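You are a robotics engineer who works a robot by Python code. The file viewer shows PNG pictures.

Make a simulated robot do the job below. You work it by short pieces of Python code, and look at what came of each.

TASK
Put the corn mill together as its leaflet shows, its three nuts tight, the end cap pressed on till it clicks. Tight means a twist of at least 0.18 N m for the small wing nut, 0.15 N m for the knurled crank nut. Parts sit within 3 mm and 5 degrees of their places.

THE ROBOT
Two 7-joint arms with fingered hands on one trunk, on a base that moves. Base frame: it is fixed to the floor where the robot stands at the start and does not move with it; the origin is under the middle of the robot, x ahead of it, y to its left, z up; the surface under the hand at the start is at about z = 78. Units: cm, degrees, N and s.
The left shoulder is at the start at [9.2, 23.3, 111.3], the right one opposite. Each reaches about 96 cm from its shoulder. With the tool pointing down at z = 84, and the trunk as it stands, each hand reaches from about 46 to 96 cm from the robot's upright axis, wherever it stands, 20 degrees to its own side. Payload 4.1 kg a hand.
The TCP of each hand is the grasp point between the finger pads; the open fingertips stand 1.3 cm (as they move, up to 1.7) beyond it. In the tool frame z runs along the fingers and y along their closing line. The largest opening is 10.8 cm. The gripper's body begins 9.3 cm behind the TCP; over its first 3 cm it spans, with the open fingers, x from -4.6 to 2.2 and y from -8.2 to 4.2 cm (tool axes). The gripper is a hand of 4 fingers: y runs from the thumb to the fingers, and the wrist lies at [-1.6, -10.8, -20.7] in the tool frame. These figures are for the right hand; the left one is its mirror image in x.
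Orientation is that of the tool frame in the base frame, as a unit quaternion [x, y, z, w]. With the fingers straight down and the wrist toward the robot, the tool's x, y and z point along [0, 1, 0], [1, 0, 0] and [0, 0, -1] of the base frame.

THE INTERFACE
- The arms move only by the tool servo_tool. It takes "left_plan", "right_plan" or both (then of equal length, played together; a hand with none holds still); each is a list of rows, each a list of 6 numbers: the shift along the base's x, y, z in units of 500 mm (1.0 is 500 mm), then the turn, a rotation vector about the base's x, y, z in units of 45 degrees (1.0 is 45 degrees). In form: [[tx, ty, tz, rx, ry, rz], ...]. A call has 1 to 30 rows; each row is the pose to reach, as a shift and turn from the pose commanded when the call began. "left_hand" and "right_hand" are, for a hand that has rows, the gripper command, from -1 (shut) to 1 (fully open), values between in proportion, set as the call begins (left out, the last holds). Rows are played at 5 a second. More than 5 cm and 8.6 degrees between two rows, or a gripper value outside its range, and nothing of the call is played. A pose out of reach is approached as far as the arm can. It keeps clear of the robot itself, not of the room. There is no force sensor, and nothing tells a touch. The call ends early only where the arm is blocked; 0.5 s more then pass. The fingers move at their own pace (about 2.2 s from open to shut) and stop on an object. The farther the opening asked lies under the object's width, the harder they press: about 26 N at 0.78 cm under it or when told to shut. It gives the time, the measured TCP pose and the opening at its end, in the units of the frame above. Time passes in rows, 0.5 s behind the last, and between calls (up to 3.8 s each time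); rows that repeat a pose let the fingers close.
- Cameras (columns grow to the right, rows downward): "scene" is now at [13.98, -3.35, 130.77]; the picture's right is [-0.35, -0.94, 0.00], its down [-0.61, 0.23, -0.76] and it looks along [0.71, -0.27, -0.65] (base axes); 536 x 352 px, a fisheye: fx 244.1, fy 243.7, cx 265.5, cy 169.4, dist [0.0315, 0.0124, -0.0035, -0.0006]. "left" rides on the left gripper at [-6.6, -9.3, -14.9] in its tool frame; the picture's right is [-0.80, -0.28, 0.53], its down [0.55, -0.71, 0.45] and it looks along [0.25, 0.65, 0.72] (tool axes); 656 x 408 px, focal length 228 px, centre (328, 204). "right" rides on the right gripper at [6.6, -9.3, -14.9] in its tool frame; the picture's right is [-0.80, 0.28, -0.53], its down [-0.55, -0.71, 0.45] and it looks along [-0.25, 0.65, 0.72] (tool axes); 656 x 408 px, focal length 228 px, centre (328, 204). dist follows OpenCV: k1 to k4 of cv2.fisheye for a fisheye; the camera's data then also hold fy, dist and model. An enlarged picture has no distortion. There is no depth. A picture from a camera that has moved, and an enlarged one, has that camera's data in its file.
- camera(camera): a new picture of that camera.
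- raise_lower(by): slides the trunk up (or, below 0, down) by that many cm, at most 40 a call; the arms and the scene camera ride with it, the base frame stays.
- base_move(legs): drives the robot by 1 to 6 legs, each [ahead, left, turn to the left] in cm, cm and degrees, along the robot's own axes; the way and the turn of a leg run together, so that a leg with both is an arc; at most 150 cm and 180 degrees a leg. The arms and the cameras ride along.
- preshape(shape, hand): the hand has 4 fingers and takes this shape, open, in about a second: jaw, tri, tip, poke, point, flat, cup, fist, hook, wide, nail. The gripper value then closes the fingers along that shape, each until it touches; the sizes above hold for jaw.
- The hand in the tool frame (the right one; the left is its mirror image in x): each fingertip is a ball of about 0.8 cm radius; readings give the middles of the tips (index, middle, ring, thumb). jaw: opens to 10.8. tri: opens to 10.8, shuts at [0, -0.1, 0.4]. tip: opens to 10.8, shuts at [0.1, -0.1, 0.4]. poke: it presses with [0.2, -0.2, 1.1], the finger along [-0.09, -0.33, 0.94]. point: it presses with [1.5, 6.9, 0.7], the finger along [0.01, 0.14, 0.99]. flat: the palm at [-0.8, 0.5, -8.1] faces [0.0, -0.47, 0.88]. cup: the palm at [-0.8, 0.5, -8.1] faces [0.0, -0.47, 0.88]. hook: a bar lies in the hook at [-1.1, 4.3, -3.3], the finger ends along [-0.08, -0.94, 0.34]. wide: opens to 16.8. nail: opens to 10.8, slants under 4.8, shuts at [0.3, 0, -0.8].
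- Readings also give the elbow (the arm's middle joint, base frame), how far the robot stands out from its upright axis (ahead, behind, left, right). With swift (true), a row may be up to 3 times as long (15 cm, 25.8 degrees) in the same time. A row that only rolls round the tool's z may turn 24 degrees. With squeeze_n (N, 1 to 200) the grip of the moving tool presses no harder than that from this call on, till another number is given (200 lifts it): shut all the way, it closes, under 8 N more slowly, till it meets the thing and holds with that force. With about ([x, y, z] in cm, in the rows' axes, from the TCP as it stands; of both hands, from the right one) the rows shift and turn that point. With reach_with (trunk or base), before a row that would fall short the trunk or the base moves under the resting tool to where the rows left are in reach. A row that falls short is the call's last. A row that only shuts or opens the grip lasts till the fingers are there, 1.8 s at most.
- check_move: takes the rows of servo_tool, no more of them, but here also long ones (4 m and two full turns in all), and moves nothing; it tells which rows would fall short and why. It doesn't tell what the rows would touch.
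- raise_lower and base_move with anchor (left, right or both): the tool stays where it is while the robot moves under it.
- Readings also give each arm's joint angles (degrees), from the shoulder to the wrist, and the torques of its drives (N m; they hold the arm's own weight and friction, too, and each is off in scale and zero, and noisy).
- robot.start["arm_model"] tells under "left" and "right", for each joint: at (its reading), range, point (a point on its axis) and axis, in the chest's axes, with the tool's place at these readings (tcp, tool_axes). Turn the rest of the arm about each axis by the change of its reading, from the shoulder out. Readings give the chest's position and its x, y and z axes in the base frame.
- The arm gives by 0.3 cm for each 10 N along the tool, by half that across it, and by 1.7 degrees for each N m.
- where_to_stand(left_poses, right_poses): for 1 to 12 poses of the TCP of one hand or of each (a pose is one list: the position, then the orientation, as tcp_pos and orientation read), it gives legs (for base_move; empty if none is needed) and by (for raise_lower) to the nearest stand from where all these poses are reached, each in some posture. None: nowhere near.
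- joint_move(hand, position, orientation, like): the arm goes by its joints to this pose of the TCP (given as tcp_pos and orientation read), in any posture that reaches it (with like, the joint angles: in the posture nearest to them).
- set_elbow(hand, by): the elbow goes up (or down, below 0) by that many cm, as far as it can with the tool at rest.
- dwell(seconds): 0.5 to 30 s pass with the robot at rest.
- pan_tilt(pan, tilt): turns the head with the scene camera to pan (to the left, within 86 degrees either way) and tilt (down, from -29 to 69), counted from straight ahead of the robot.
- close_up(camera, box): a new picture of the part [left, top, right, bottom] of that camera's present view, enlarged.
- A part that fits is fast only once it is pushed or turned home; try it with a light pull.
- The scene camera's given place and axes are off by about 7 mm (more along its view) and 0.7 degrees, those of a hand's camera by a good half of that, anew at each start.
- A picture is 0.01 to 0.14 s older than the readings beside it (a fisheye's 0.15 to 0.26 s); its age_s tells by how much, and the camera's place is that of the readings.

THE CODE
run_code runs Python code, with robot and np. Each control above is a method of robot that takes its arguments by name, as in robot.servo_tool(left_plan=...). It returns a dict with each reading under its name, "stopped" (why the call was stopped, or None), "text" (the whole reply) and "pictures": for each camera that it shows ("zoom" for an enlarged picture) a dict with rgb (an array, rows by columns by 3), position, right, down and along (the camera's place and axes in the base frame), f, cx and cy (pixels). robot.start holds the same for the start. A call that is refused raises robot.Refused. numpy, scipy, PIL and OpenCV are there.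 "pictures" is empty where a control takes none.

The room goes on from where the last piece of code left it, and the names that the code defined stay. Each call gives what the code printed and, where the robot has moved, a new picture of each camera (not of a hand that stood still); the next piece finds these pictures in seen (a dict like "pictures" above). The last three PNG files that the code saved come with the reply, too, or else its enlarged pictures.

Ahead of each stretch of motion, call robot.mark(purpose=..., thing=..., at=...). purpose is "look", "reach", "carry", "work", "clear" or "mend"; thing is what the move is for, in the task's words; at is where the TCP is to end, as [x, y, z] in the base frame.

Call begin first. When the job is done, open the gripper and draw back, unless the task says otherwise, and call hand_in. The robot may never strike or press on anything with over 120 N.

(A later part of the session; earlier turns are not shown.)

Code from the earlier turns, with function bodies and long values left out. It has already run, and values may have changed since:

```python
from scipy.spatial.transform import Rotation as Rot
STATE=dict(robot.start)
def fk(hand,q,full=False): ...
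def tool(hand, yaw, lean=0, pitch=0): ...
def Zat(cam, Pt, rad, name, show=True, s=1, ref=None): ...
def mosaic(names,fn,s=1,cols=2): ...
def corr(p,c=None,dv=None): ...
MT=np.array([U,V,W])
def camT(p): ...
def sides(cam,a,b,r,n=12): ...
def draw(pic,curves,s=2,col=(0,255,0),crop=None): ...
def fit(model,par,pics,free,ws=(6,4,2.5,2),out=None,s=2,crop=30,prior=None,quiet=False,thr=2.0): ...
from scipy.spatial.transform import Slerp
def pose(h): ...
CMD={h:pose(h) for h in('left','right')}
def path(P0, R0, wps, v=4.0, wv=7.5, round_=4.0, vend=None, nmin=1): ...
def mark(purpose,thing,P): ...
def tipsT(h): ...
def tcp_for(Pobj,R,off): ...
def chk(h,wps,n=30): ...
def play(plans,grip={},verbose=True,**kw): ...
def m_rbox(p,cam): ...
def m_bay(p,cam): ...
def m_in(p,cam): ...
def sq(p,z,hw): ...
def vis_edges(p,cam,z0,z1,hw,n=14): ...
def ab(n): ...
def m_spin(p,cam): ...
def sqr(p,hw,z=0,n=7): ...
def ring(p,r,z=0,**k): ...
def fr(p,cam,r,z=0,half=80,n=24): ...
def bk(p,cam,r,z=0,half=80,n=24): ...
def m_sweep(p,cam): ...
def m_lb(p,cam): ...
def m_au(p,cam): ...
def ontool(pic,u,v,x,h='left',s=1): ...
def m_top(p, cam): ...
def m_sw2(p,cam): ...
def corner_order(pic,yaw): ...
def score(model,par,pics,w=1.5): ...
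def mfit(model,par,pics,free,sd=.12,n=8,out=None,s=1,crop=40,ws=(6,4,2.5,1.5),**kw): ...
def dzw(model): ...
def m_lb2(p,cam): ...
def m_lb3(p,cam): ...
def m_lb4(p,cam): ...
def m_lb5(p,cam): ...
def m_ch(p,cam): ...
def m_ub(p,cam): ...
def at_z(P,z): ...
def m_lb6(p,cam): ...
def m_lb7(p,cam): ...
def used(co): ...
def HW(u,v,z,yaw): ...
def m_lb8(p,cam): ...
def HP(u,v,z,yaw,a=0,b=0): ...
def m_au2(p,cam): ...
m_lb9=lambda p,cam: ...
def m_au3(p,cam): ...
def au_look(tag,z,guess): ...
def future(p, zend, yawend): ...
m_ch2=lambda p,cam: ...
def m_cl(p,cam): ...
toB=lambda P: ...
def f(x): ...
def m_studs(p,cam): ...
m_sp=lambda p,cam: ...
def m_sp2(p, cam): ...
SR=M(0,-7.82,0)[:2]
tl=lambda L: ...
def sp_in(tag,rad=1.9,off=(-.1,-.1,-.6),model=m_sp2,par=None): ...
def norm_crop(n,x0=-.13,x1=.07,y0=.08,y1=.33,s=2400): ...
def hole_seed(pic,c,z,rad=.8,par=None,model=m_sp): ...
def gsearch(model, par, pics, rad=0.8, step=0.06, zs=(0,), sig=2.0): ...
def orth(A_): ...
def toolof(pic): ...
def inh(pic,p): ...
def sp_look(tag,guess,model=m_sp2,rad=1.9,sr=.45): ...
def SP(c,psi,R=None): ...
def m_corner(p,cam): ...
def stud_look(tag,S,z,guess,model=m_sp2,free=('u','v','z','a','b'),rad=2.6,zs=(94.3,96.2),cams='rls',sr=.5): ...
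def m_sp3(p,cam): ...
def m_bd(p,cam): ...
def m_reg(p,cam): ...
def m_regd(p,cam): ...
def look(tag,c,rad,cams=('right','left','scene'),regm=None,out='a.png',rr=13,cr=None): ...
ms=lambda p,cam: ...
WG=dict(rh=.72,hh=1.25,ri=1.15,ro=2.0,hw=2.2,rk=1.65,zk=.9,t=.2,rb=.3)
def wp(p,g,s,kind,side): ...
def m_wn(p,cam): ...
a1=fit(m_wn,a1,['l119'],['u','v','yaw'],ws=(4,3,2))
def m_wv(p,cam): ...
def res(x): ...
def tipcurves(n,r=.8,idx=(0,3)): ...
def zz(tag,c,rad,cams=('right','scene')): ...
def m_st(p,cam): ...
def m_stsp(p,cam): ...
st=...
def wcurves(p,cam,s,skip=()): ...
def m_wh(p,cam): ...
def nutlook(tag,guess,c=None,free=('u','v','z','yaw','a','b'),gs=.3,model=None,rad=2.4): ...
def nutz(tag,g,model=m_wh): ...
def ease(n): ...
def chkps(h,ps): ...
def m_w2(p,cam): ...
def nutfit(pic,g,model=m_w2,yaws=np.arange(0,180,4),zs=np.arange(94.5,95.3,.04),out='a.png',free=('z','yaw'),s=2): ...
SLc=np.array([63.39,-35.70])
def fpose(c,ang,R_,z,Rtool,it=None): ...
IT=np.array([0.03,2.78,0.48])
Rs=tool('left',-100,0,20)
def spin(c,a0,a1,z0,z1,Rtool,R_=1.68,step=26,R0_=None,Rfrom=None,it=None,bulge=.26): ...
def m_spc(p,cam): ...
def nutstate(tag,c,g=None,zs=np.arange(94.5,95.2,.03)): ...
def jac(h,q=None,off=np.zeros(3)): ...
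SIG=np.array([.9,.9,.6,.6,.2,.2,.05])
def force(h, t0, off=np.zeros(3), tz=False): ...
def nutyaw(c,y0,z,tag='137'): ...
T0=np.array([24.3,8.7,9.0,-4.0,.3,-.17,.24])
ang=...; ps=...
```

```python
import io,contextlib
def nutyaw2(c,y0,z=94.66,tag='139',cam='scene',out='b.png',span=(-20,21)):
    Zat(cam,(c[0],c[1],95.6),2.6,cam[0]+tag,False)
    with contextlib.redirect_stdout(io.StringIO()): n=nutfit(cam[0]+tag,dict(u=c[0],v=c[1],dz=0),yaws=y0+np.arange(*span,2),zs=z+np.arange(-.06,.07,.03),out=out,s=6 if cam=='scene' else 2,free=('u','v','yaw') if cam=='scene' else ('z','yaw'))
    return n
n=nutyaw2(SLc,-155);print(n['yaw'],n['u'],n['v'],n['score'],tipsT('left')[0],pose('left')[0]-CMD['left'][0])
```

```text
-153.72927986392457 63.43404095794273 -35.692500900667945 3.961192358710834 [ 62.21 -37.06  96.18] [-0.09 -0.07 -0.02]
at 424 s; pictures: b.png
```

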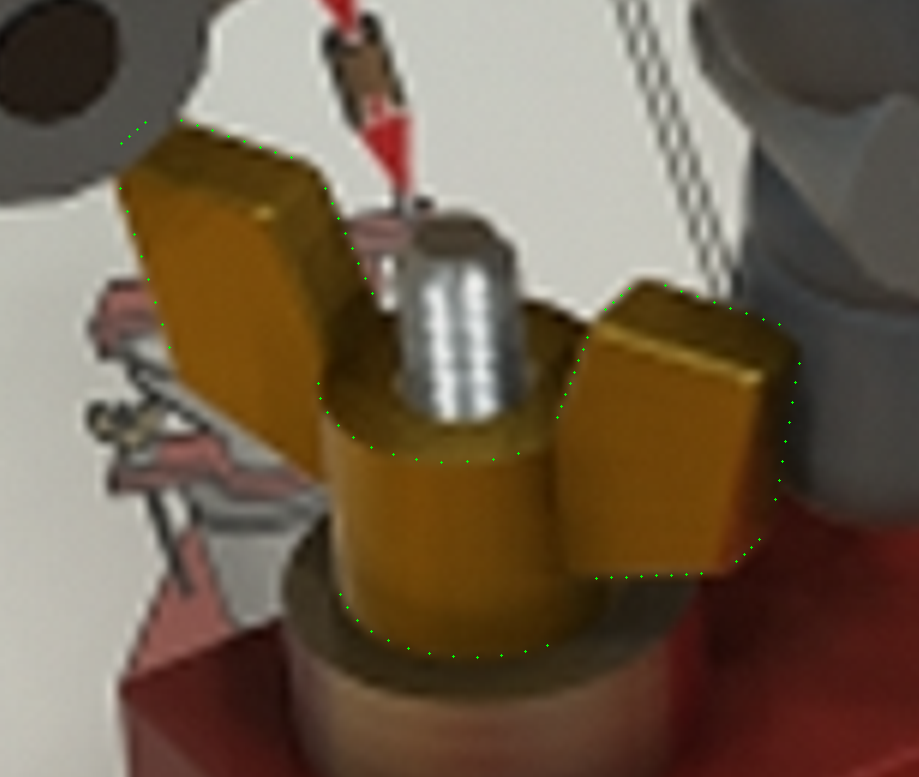

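```python
y0=n['yaw']
for d in (14,14):
    ps=[fpose(SLc,ang-d*t,1.68,96.1,Rs) for t in(.5,1)]
    play({'left':ps},verbose=False);ang-=d;F=force('left',T0,IT);n=nutyaw2(SLc,y0,span=(-24,5));y0=n['yaw']
    tang=np.array([np.sin(np.radians(y0)),-np.cos(np.radians(y0)),0]);t=tipsT('left')[0][:2]-SLc
    print(ang,'yaw',round(y0,1),'uv',round(n['u'],2),round(n['v'],2),'sc',round(n['score'],1),'F',F,'Ft',round(F@tang,1),'lever',round(t@[np.cos(np.radians(y0)),np.sin(np.radians(y0))],2),'perp',round(-t@tang[:2],2),STATE['left_fingertips'][0],STATE['left_joint torques'])
    if F@tang>12: break
```

```text
-144 yaw -173.7 uv 63.44 -35.7 sc 3.8 F [-1.43  5.04  0.8 ] Ft 5.2 lever 1.54 perp 0.8 [0.0, 2.77, 0.43] [23.69, 10.09, 8.38, -2.73, 0.06, 0.31, 0.27]
-158 yaw -183.8 uv 63.29 -35.76 sc 3.7 F [-1.62  4.82  0.41] Ft 4.7 lever 1.66 perp 0.68 [-0.03, 2.72, 0.37] [23.3, 9.58, 8.26, -3.02, 0.06, 0.44, 0.26]
at 426 s; pictures: scene, left, b.png
```

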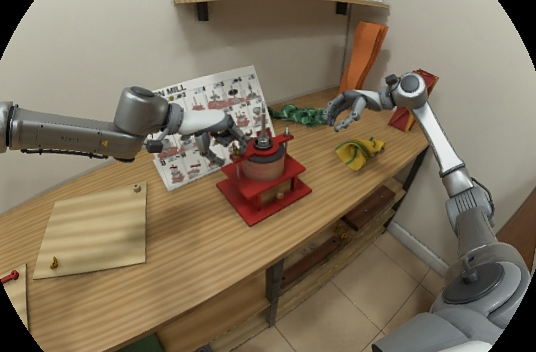

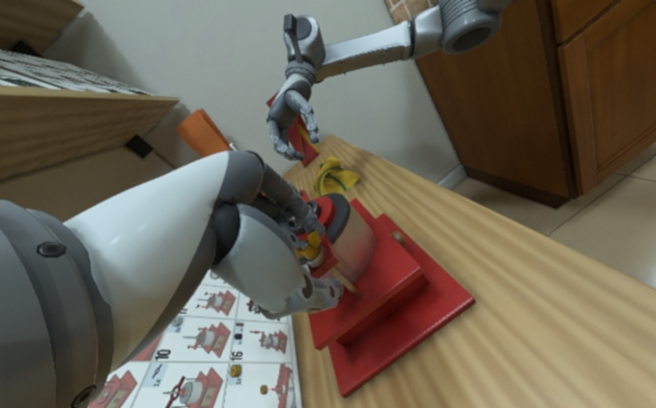

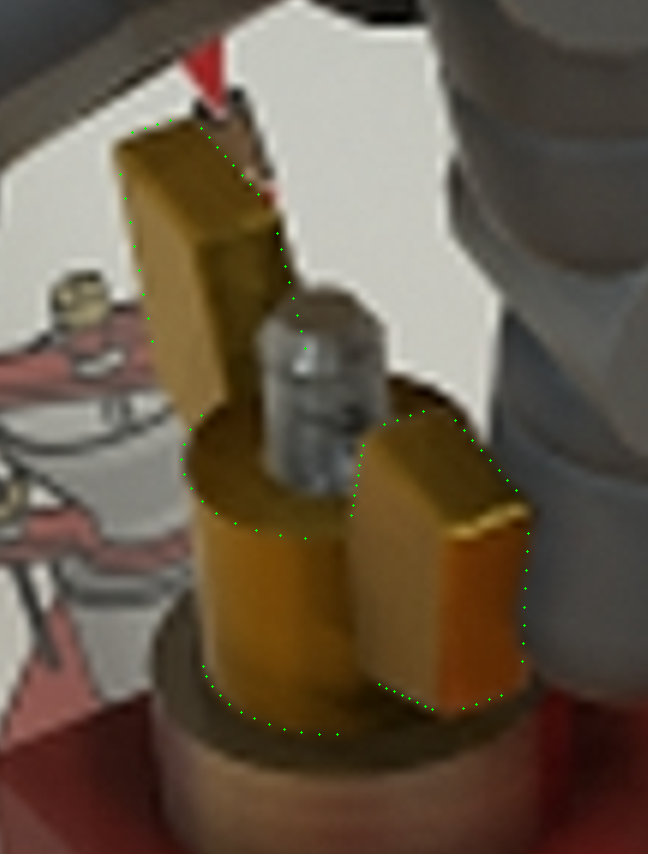

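```python
def rr(a,hb=80,R_=1.6): return R_+.3*max(0,np.cos(np.radians(a-hb)))**2
for k in range(9):
    d=25
    ps=[fpose(SLc,ang-d*t,rr(ang-d*t),96.08,Rs) for t in(.5,1)]
    play({'left':ps},verbose=False);ang-=d;F=force('left',T0,IT);n=nutyaw2(SLc,y0,span=(-40,5),cam='right');y0=n['yaw']
    tang=np.array([np.sin(np.radians(y0)),-np.cos(np.radians(y0)),0]);t=tipsT('left')[0][:2]-SLc
    print(ang,'yaw',round(y0,1),'z',round(n['z'],2),'sc',round(n['score'],1),'F',F,'Ft',round(F@tang,1),'lever',round(t@[np.cos(np.radians(y0)),np.sin(np.radians(y0))],2),'perp',round(-t@tang[:2],2),STATE['left_fingertips'][0],STATE['left_joint torques'])
    if np.linalg.norm(F[:2])>8.5: break
```

```text
-183 yaw -211.0 z 94.76 sc 3.3 F [-0.99  5.11 -0.03] Ft 3.9 lever 1.56 perp 0.79 [-0.03, 2.72, 0.37] [23.76, 9.9, 7.79, -2.99, 0.0, 0.22, 0.22]
-208 yaw -236.4 z 94.76 sc 3.4 F [ 0.14  3.   -0.37] Ft 1.8 lever 1.4 perp 0.74 [-0.03, 2.79, 0.37] [23.22, 9.43, 8.2, -4.33, 0.14, 0.01, 0.18]
-233 yaw -257.4 z 94.75 sc 3.8 F [ 0.68  2.01 -0.33] Ft 1.1 lever 1.71 perp 0.67 [0.04, 2.7, 0.45] [23.78, 9.37, 8.1, -4.55, 0.26, -0.21, 0.21]
-258 yaw -279.3 z 94.75 sc 3.6 F [1.24 2.62 0.33] Ft 0.8 lever 1.81 perp 0.77 [0.04, 2.7, 0.45] [23.58, 10.08, 8.41, -4.94, 0.29, -0.29, 0.19]
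-283 yaw -296.3 z 94.74 sc 3.0 F [ 1.48  0.36 -0.26] Ft 1.2 lever 2.03 perp 0.71 [-0.06, 2.65, 0.34] [24.0, 9.55, 8.47, -4.67, 0.36, -0.58, 0.24]
-308 yaw -335.9 z 94.76 sc 3.0 F [ 0.89 -0.41  0.32] Ft 0.7 lever 1.74 perp 1.19 [-0.06, 2.65, 0.34] [24.66, 9.21, 8.79, -4.24, 0.49, -0.49, 0.29]
-333 yaw -362.3 z 94.66 sc 3.9 F [ 0.52 -0.87  0.79] Ft 0.8 lever 1.32 perp 1.18 [-0.06, 2.67, 0.3] [24.8, 9.05, 9.67, -4.07, 0.48, -0.33, 0.22]
-358 yaw -391.8 z 94.65 sc 4.0 F [-1.38 -1.91  1.08] Ft 2.4 lever 1.11 perp 1.12 [-0.06, 2.67, 0.3] [25.19, 7.76, 10.15, -3.21, 0.52, 0.11, 0.3]
-383 yaw -420.8 z 94.65 sc 3.9 F [-2.81 -0.5   1.15] Ft 2.7 lever 1.36 perp 0.98 [0.07, 2.9, 0.48] [25.53, 7.17, 9.5, -2.78, 0.42, 0.54, 0.37]
at 433 s; pictures: scene, left, b.png
```

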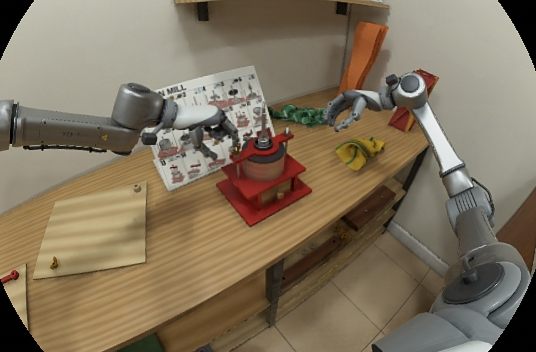

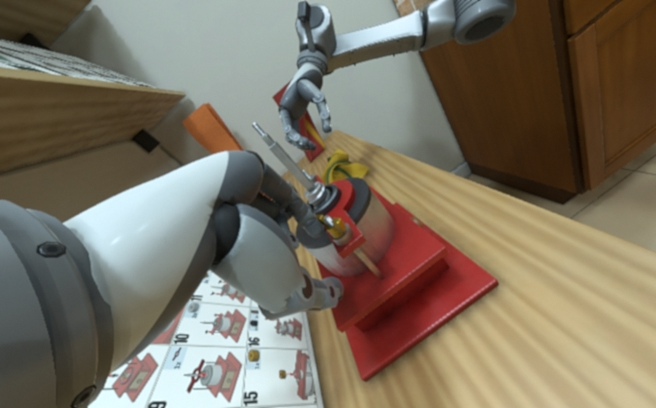

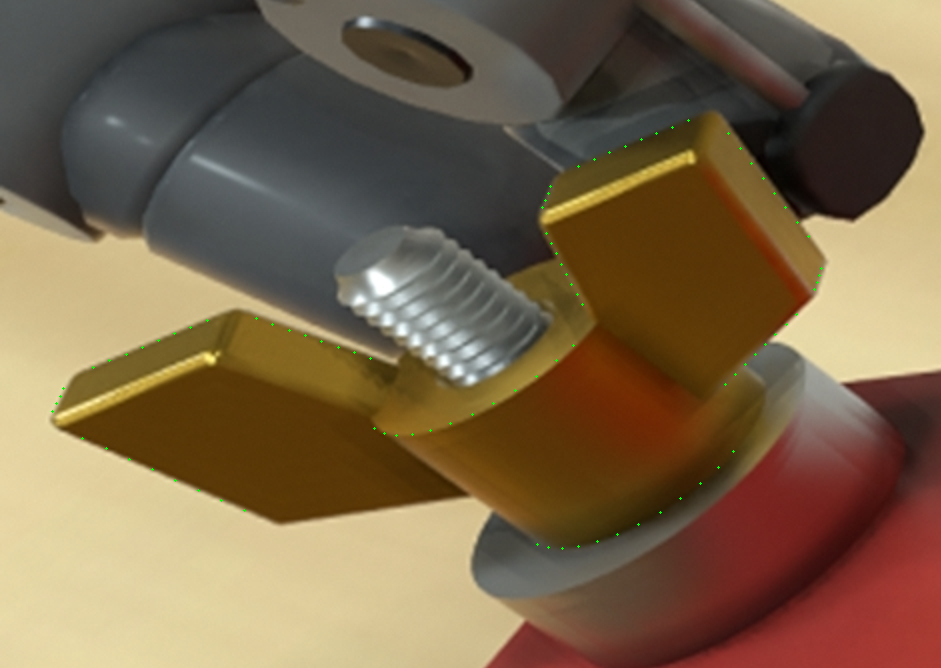

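```python
def step(d,cam='scene',R_=1.62,z=96.08,Rt_=None,c=None):
    global ang,y0
    c=SLc if c is None else c;Rt_=Rs if Rt_ is None else Rt_
    ps=[fpose(c,ang-d*t,rr(ang-d*t,R_=R_),z,Rt_) for t in(.5,1)]
    play({'left':ps},verbose=False);ang-=d;F=force('left',T0,IT);n=nutyaw2(c,y0,span=(-d-14,7),cam=cam);y0=n['yaw']
    tang=np.array([np.sin(np.radians(y0)),-np.cos(np.radians(y0)),0]);t=tipsT('left')[0][:2]-c
    print(ang,'yaw',round(y0,1),'uvz',round(n['u'],2),round(n['v'],2),round(n['z'],2),'sc',round(n['score'],1),'F',F,'Ft',round(F@tang,1),'lever',round(t@[np.cos(np.radians(y0)),np.sin(np.radians(y0))],2),'perp',round(-t@tang[:2],2),STATE['left_fingertips'][0],STATE['left_joint torques'])
    return F
for k in range(7):
    F=step(22)
    if np.linalg.norm(F[:2])>8.5: break
```

```text
-405 yaw -436.0 uvz 63.29 -35.81 94.63 sc 3.4 F [-2.61  0.87  0.96] Ft 2.3 lever 1.41 perp 1.0 [0.02, 2.83, 0.35] [24.81, 8.1, 9.84, -2.42, 0.21, 0.53, 0.25]
-427 yaw -455.1 uvz 63.25 -35.77 94.66 sc 3.7 F [-3.36  2.02  0.29] Ft 3.5 lever 1.36 perp 0.82 [-0.01, 2.89, 0.58] [24.92, 7.58, 8.89, -2.09, 0.12, 0.78, 0.26]
-449 yaw -477.0 uvz 63.31 -35.81 94.6 sc 3.4 F [-3.5   2.91  0.39] Ft 4.4 lever 1.37 perp 0.77 [-0.02, 2.78, 0.42] [24.13, 7.99, 8.95, -2.07, 0.03, 0.83, 0.29]
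-471 yaw -497.2 uvz 63.33 -35.8 94.6 sc 3.7 F [-3.51  5.12  0.67] Ft 6.1 lever 1.47 perp 0.87 [-0.02, 2.91, 0.4] [24.13, 8.72, 8.52, -1.88, -0.02, 0.94, 0.25]
-493 yaw -519.9 uvz 63.24 -35.77 94.66 sc 3.8 F [-2.73  5.58  0.78] Ft 6.2 lever 1.45 perp 0.72 [-0.04, 2.83, 0.3] [23.6, 9.42, 8.32, -2.36, -0.03, 0.71, 0.3]
-515 yaw -535.5 uvz 63.41 -35.66 94.6 sc 4.0 F [-2.    4.4   0.08] Ft 4.5 lever 1.54 perp 0.6 [-0.04, 2.83, 0.3] [23.02, 9.11, 8.34, -3.02, 0.01, 0.55, 0.26]
-537 yaw -568.5 uvz 63.33 -35.6 94.6 sc 3.4 F [-0.83  5.12 -0.05] Ft 4.1 lever 1.47 perp 1.1 [0.02, 2.8, 0.48] [22.95, 9.78, 7.74, -3.73, 0.02, 0.28, 0.26]
at 439 s; pictures: scene, left, b.png
```

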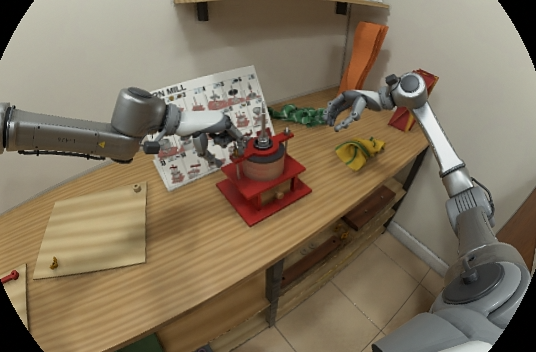

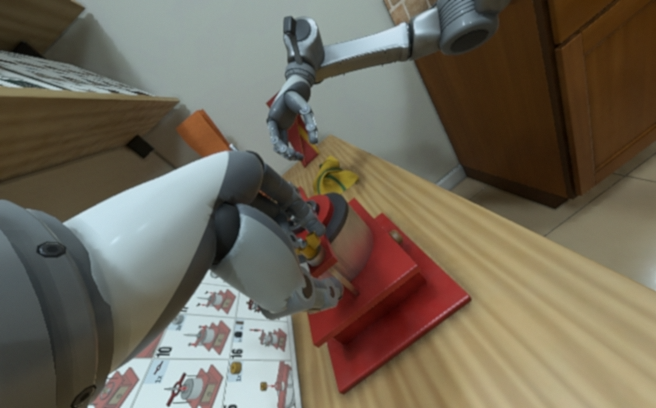

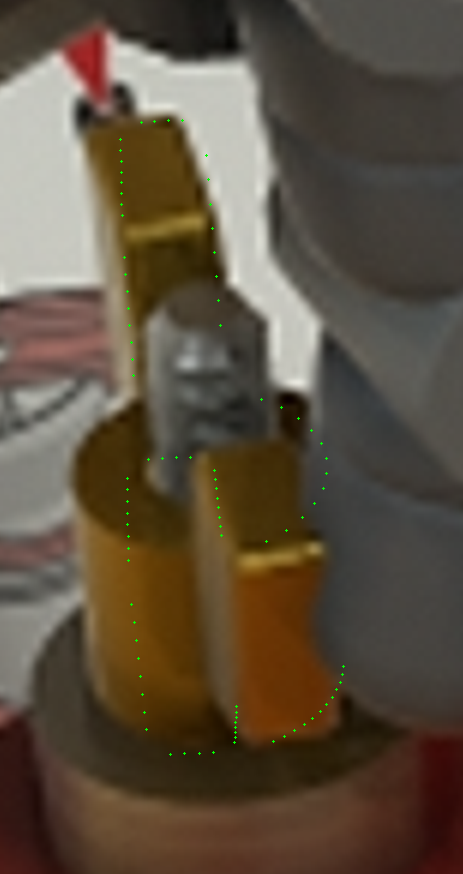

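```python
y0=-556
for k in range(6):
    F=step(22,cam='right',R_=1.58)
    if np.linalg.norm(F[:2])>7.5: break
look('140',(SLc[0],SLc[1],95.2),1.8,cams=('right','scene'))
```

```text
-559 yaw -581.0 uvz 63.39 -35.7 94.61 sc 2.8 F [-0.21  5.55  0.86] Ft 4.1 lever 1.59 perp 0.68 [-0.02, 2.77, 0.41] [23.65, 10.63, 7.81, -3.78, 0.11, 0.06, 0.29]
-581 yaw -614.6 uvz 63.39 -35.7 94.59 sc 3.1 F [0.79 4.73 0.81] Ft 2.0 lever 1.6 perp 1.17 [-0.02, 2.77, 0.41] [24.12, 10.49, 7.73, -4.74, 0.15, -0.14, 0.26]
-603 yaw -625.1 uvz 63.39 -35.7 94.66 sc 3.4 F [ 1.03  2.94 -0.57] Ft 1.3 lever 1.85 perp 0.91 [-0.02, 2.77, 0.41] [23.05, 10.07, 7.96, -4.37, 0.26, -0.3, 0.17]
-625 yaw -643.2 uvz 63.39 -35.7 94.63 sc 3.2 F [1.26 2.96 0.49] Ft 0.6 lever 1.97 perp 0.74 [-0.02, 2.77, 0.41] [23.83, 10.24, 8.06, -4.96, 0.29, -0.35, 0.26]
-647 yaw -653.1 uvz 63.39 -35.7 94.58 sc 3.0 F [ 2.37  1.01 -0.11] Ft 1.8 lever 2.09 perp 0.53 [0.03, 2.63, 0.37] [23.64, 10.33, 8.42, -5.03, 0.44, -0.75, 0.19]
-669 yaw -683.4 uvz 63.39 -35.7 94.6 sc 2.9 F [ 1.4  -0.42  0.18] Ft 1.2 lever 1.86 perp 0.63 [0.03, 2.63, 0.37] [24.47, 9.21, 8.78, -4.73, 0.53, -0.52, 0.23]
r140 [-0.04 -0.01 -0.01 -0.03  0.15 -0.01] s140 [-0.15 -0.05 -0.13 -0.05  0.02  0.02]
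at 444 s; pictures: scene, left, b.png, a.png
```

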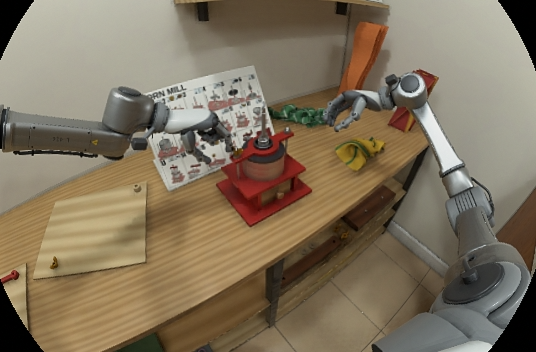

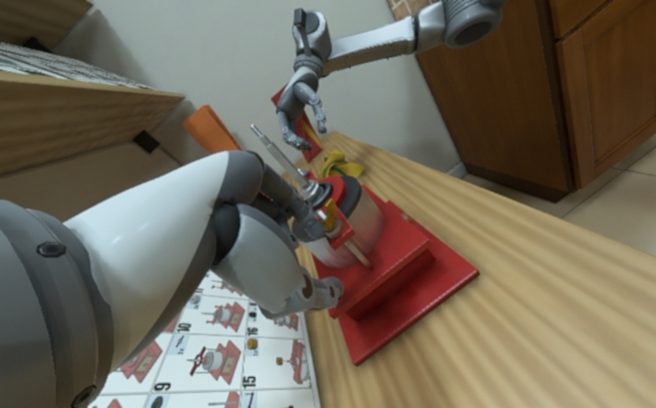

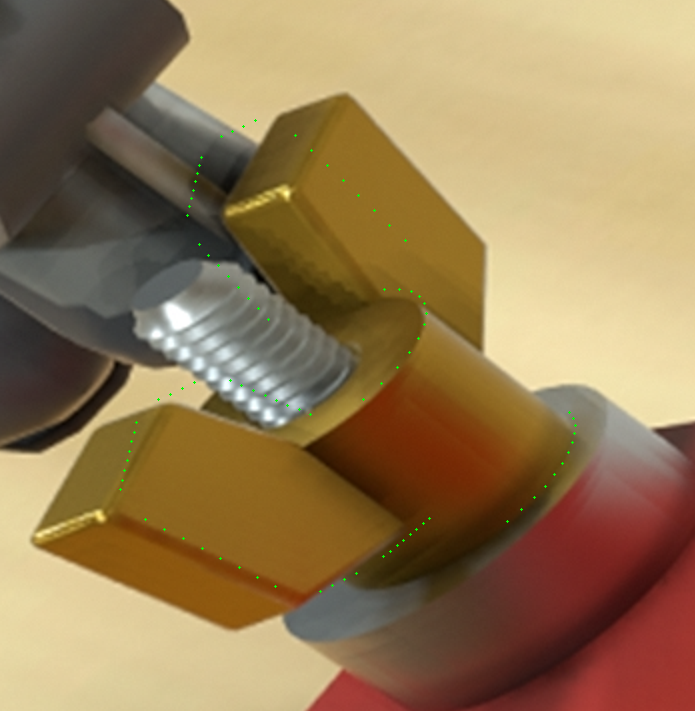

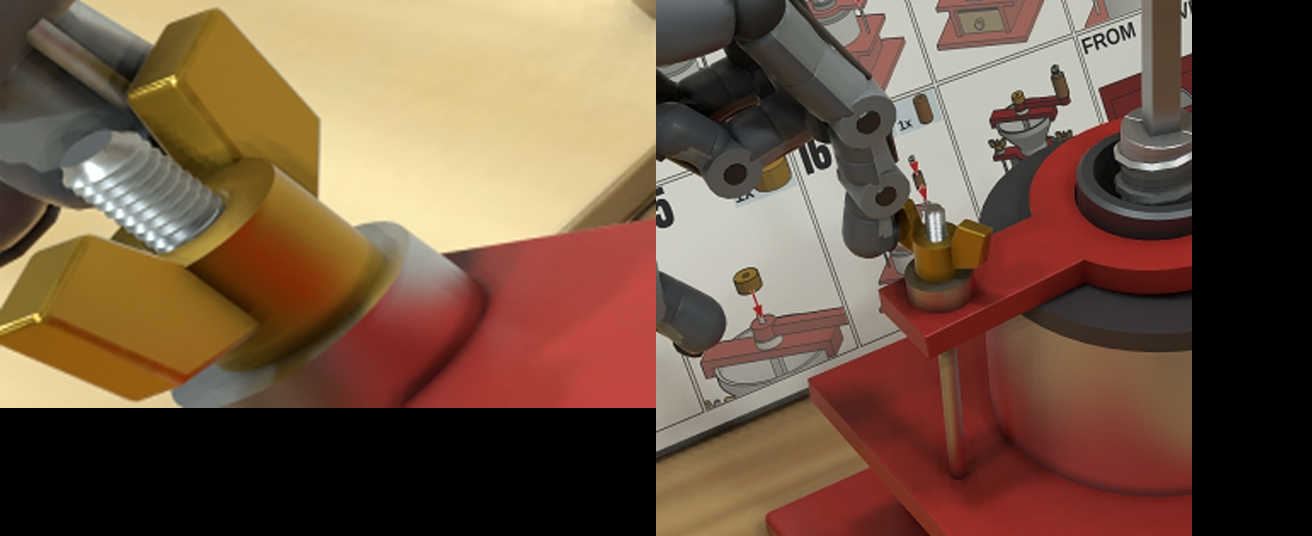

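```python
Zat('right',(SLc[0],SLc[1],95.5),2.6,'r141',False)
def m_tip(p,cam): return [ring(dict(p,yaw=0),.205,0,n=20)]+sides(cam,np.array([p['u'],p['v'],p['z']-.15]),np.array([p['u'],p['v'],p['z']-.4]),.28,4)
ims=[]
for pic,y,z in (('r133',28,95.06),('r136',146,94.72),('r141',25,94.6)):
    n=nutfit(pic,dict(u=SLc[0],v=SLc[1],dz=0),yaws=y+np.arange(-8,9,2),zs=z+np.arange(-.09,.1,.03),out=None)
    s_=fit(m_spc,dict(u=SLc[0],v=SLc[1],z=94.63),[pic],['z','u','v'],ws=(5,3,2),prior=dict(u=(SLc[0],.02),v=(SLc[1],.02)))
    t_=fit(m_tip,dict(u=SLc[0],v=SLc[1],z=96.66),[pic],['z','u','v'],ws=(5,3,2),prior=dict(u=(SLc[0],.01),v=(SLc[1],.01)))
    cam=camT(corr(pic));ims.append(draw(pic,m_w2(n,cam)+m_spc(s_,cam)+m_tip(t_,cam),2,crop=20));print(pic,'tip-nut',t_['z']-n['z'],'gap',n['z']-s_['z'])
mosaic(ims,'a.png')
```

```text
{'z': 95.04, 'yaw': 28.34} med px 0.47
{'z': 94.64, 'u': 63.37, 'v': -35.7} med px 0.13
{'z': 96.66, 'u': 63.4, 'v': -35.7} med px 0.3
r133 tip-nut 1.61841189768559 gap 0.39211733370305524
{'z': 94.72, 'yaw': 145.84} med px 0.48
{'z': 94.64, 'u': 63.37, 'v': -35.69} med px 0.04
{'z': 96.66, 'u': 63.39, 'v': -35.7} med px 0.37
r136 tip-nut 1.9348084809495418 gap 0.07900322392013948
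{'z': 94.53, 'yaw': 22.04} med px 0.34
{'z': 94.58, 'u': 63.35, 'v': -35.69} med px 0.34
{'z': 96.65, 'u': 63.4, 'v': -35.7} med px 0.26
r141 tip-nut 2.120010161659664 gap -0.05037842736770415
at 444 s; pictures: a.png
```

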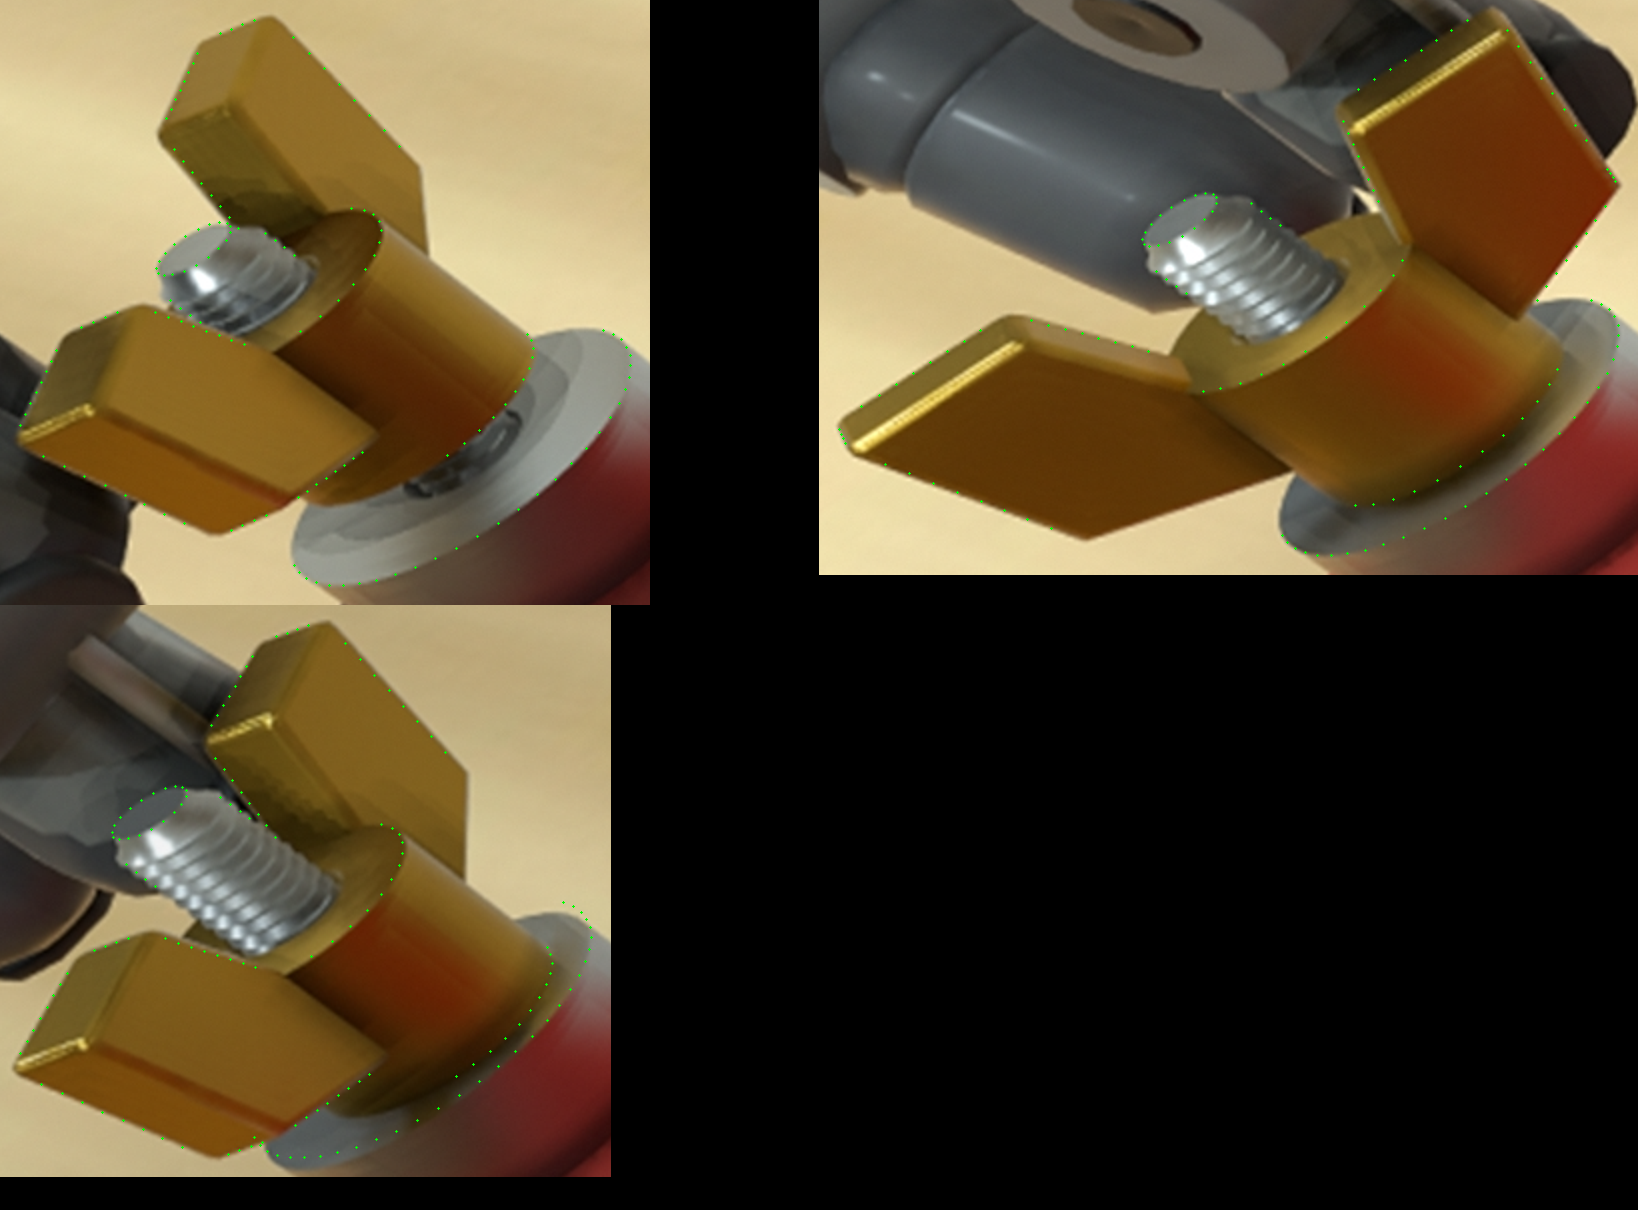

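```python
look('142',(63.5,-43.5,94.0),10,cams=('right','scene'),out='a.png')
Zat('right',(SR[0],SR[1],95.0),2.8,'r142b',False);Zat('scene',(SR[0],SR[1],95.0),2.6,'s142b',False)
Zat('right',(SLc[0],SLc[1],94.3),2.6,'r142c',False);Zat('scene',(SLc[0],SLc[1],94.3),2.6,'s142c',False)
mosaic(['r142b','s142b','r142c','s142c'],'b.png')
sr=fit(dzw(m_stsp),dict(u=SR[0],v=SR[1],z=96.65,dz=0,su=0,sv=0,h=2.02),['r142b','s142b'],['u','v','z','h','su','sv'],ws=(10,8,5,3,2),out='c.png',s=2,prior=dict(su=(0,.05),sv=(0,.05)))
```

```text
r142 [-0.05 -0.01 -0.02 -0.02  0.17 -0.01] s142 [-0.15 -0.05 -0.13 -0.05  0.02  0.02] 
{'u': 63.8, 'v': -51.22, 'z': 96.55, 'h': 1.8, 'su': -0.11, 'sv': -0.08} med px 0.32
at 444 s; pictures: a.png, b.png, c.png
```

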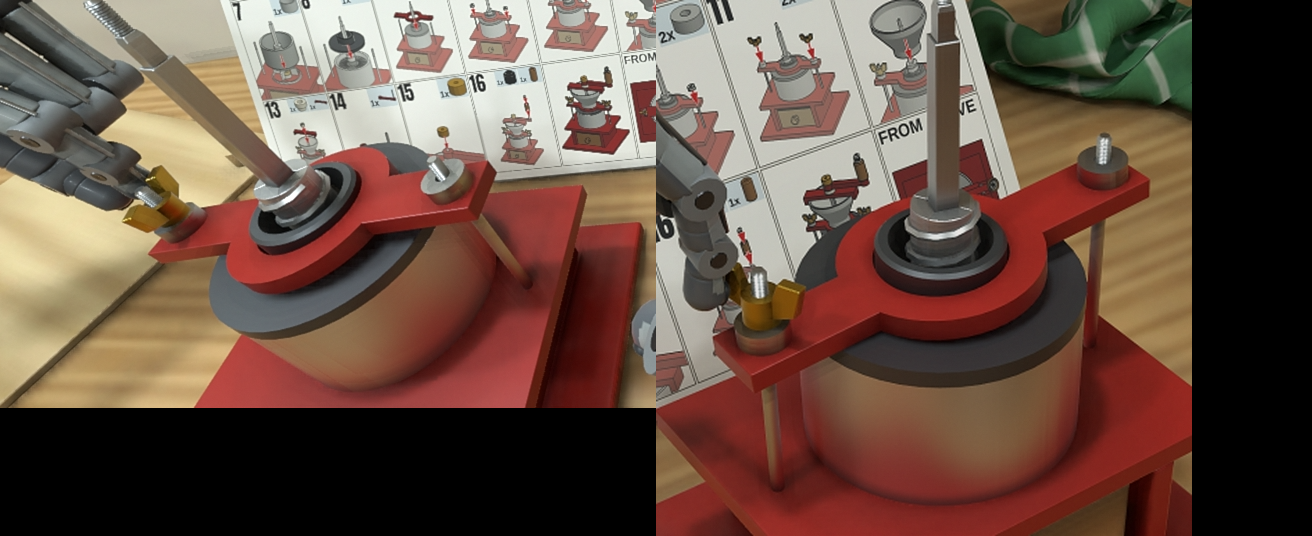

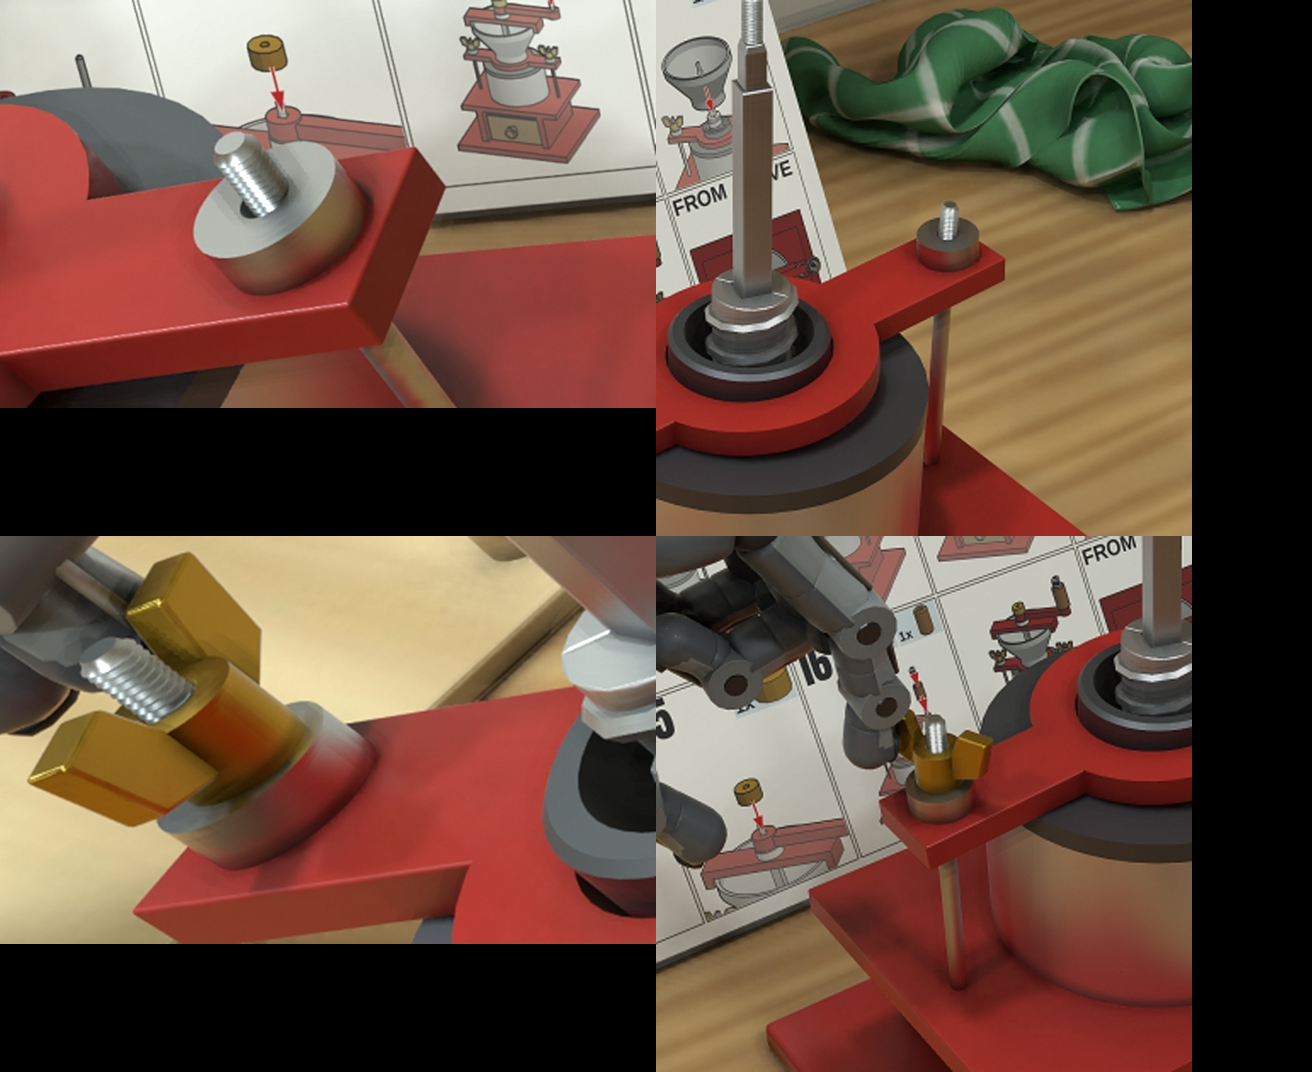

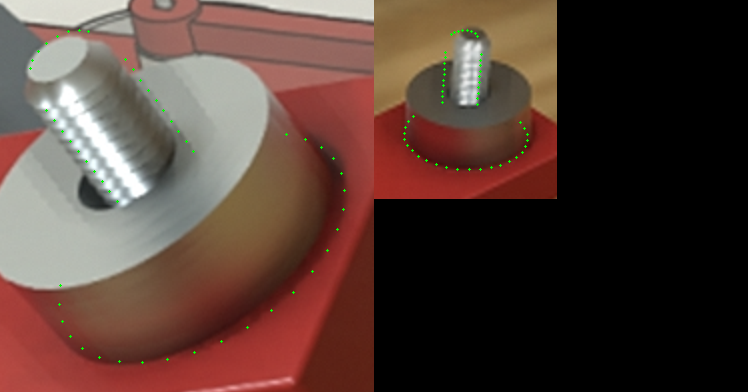

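```python
mark('mend','wing nut',CMD['left'][0])
ps=spin(SLc,51,51+121+400,96.06,96.14,Rs,R_=1.62,bulge=.3)
play({'left':ps});ang=51+121+400
look('143',(63.5,-43.5,94.0),10,cams=('right','scene'),out='a.png')
Zat('right',(SR[0],SR[1],95.0),2.8,'r143b',False);Zat('scene',(SR[0],SR[1],95.0),2.6,'s143b',False)
sr=fit(dzw(m_stsp),dict(u=SR[0],v=SR[1],z=96.65,dz=0,su=0,sv=0,h=2.02),['r143b','s143b'],['u','v','z','h','su','sv'],ws=(8,5,3,2),out='c.png',s=2,prior=dict(su=(0,.05),sv=(0,.05)))
n=nutyaw2(SLc,62,cam='right',span=(-30,31));print(n['yaw'],n['z'],n['score'])
```

```text
left t 449.2 T [ 62.4  -33.76  95.63] err [-0.07  0.06 -0.01] [ 0.11  0.23 -0.  ] w 4.15 tips [[0.07, 2.75, 0.4], [0.88, -0.39, -5.12], [2.71, -0.77, -6.03], [0.17, -2.81, 0.28]] q [105.0, 43.3, -112.3, 99.9, 14.4, 15.7, 83.6]
r143 [-0.01 -0.02 -0.01 -0.04  0.1  -0.01] s143 [-0.17 -0.01 -0.11 -0.02  0.01  0.  ] 
{'u': 63.79, 'v': -51.2, 'z': 96.53, 'h': 1.82, 'su': -0.14, 'sv': -0.16} med px 0.28
59.046442767890085 94.6375968599605 3.8087608942646933
at 449 s; pictures: scene, left, a.png, c.png, b.png
```

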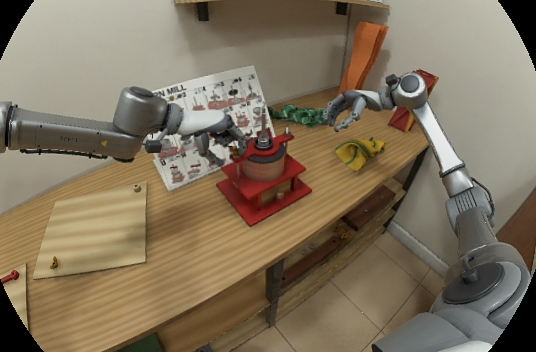

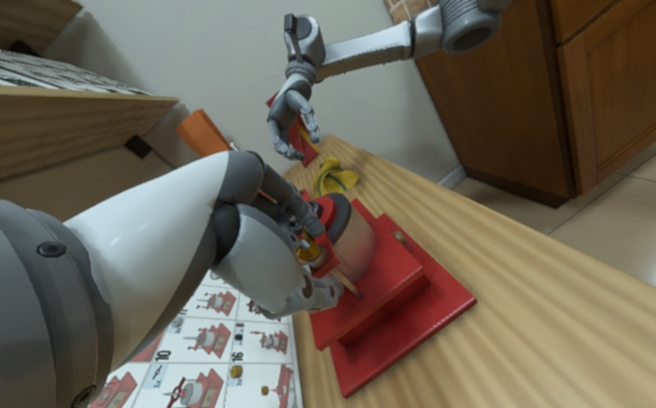

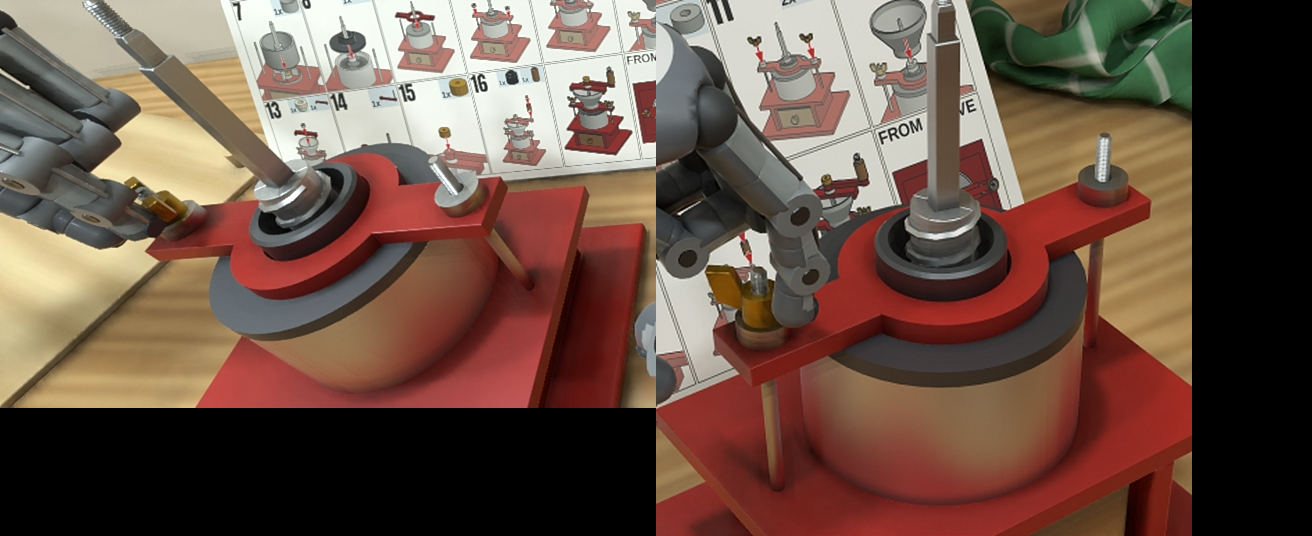

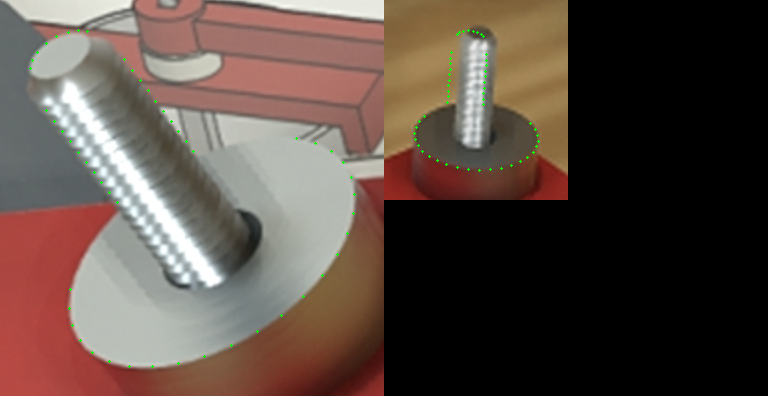

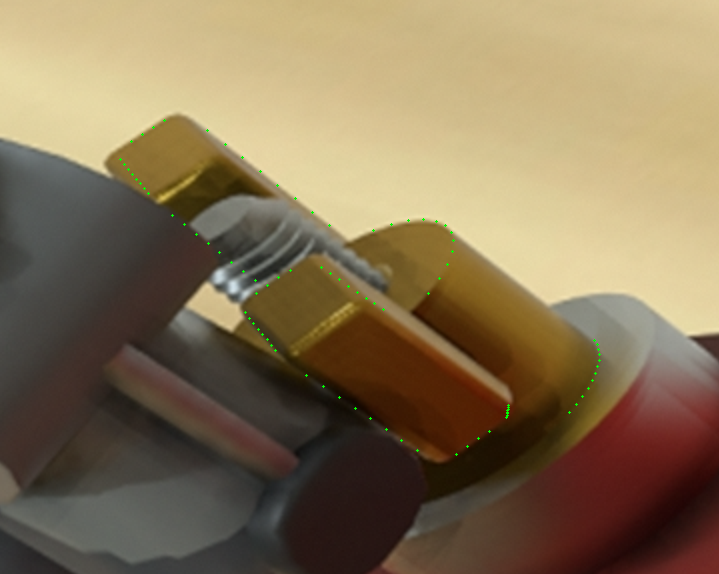

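```python
for n_ in ('118','143b'):
    fit(m_spc,dict(u=SR[0],v=SR[1],z=94.65),['r'+n_,'s'+n_],['z','u','v'],ws=(5,3,2))
P0,R0=CMD['left']
RA=tool('left',-27.2-90,0,0)
NA=np.array([-1.42,-0.15,1.72])   # nut base in the tool frame
PA=tcp_for([68.91,20.25,78.58],RA,NA);print(PA)
wps=[(P0+[0,0,4],R0),(np.array([66,-12,99.]),tool('left',-108,0,10)),(PA+[0,0,7],RA),(PA+[0,0,2.6],RA)]
chk('left',wps+[(PA,RA)])
```

```text
{'z': 94.63, 'u': 63.62, 'v': -51.28} med px 0.13
{'z': 94.72, 'u': 63.64, 'v': -51.36} med px 0.21
[70.1  19.47 80.3 ]
10 rows: every row is in reach
at 449 s; pictures: scene
```

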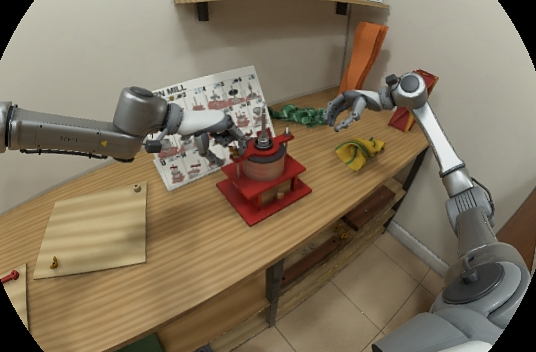

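```python
mark('reach','wing nut',PA)
ps=path(*CMD['left'],wps,v=4.0,round_=2.5)
play({'left':ps[:3]},verbose=False) if False else None
play({'left':ps},{'left':2.6})
Zat('left',(68.91,20.25,79.6),3,'l144',False)
a2=gsearch(m_wn,dict(a1,**WG),['l144'],rad=.5,step=.04)
a2=fit(m_wn,a2,['l144'],['u','v','yaw'],ws=(5,4,3,2),out='a.png',s=2,crop=250);print(inh('l144',a2),toolof('l144')[0])
```

```text
left t 453.9 T [70.06 19.45 83.03] err [-0.05 -0.02  0.13] [-0.11  0.01 -0.07] w 2.56 tips [[-0.02, 2.05, 0.43], [0.88, -0.39, -5.12], [2.71, -0.77, -6.03], [0.13, -2.12, 0.27]] q [90.3, 83.7, -124.9, 83.7, -23.7, 65.7, 59.3]
{'u': 69.1, 'v': 20.06, 'yaw': -27.19} med px 0.43
[-1.21 -0.14  4.34] [70.11 19.39 82.92]
at 454 s; pictures: scene, left, a.png
```

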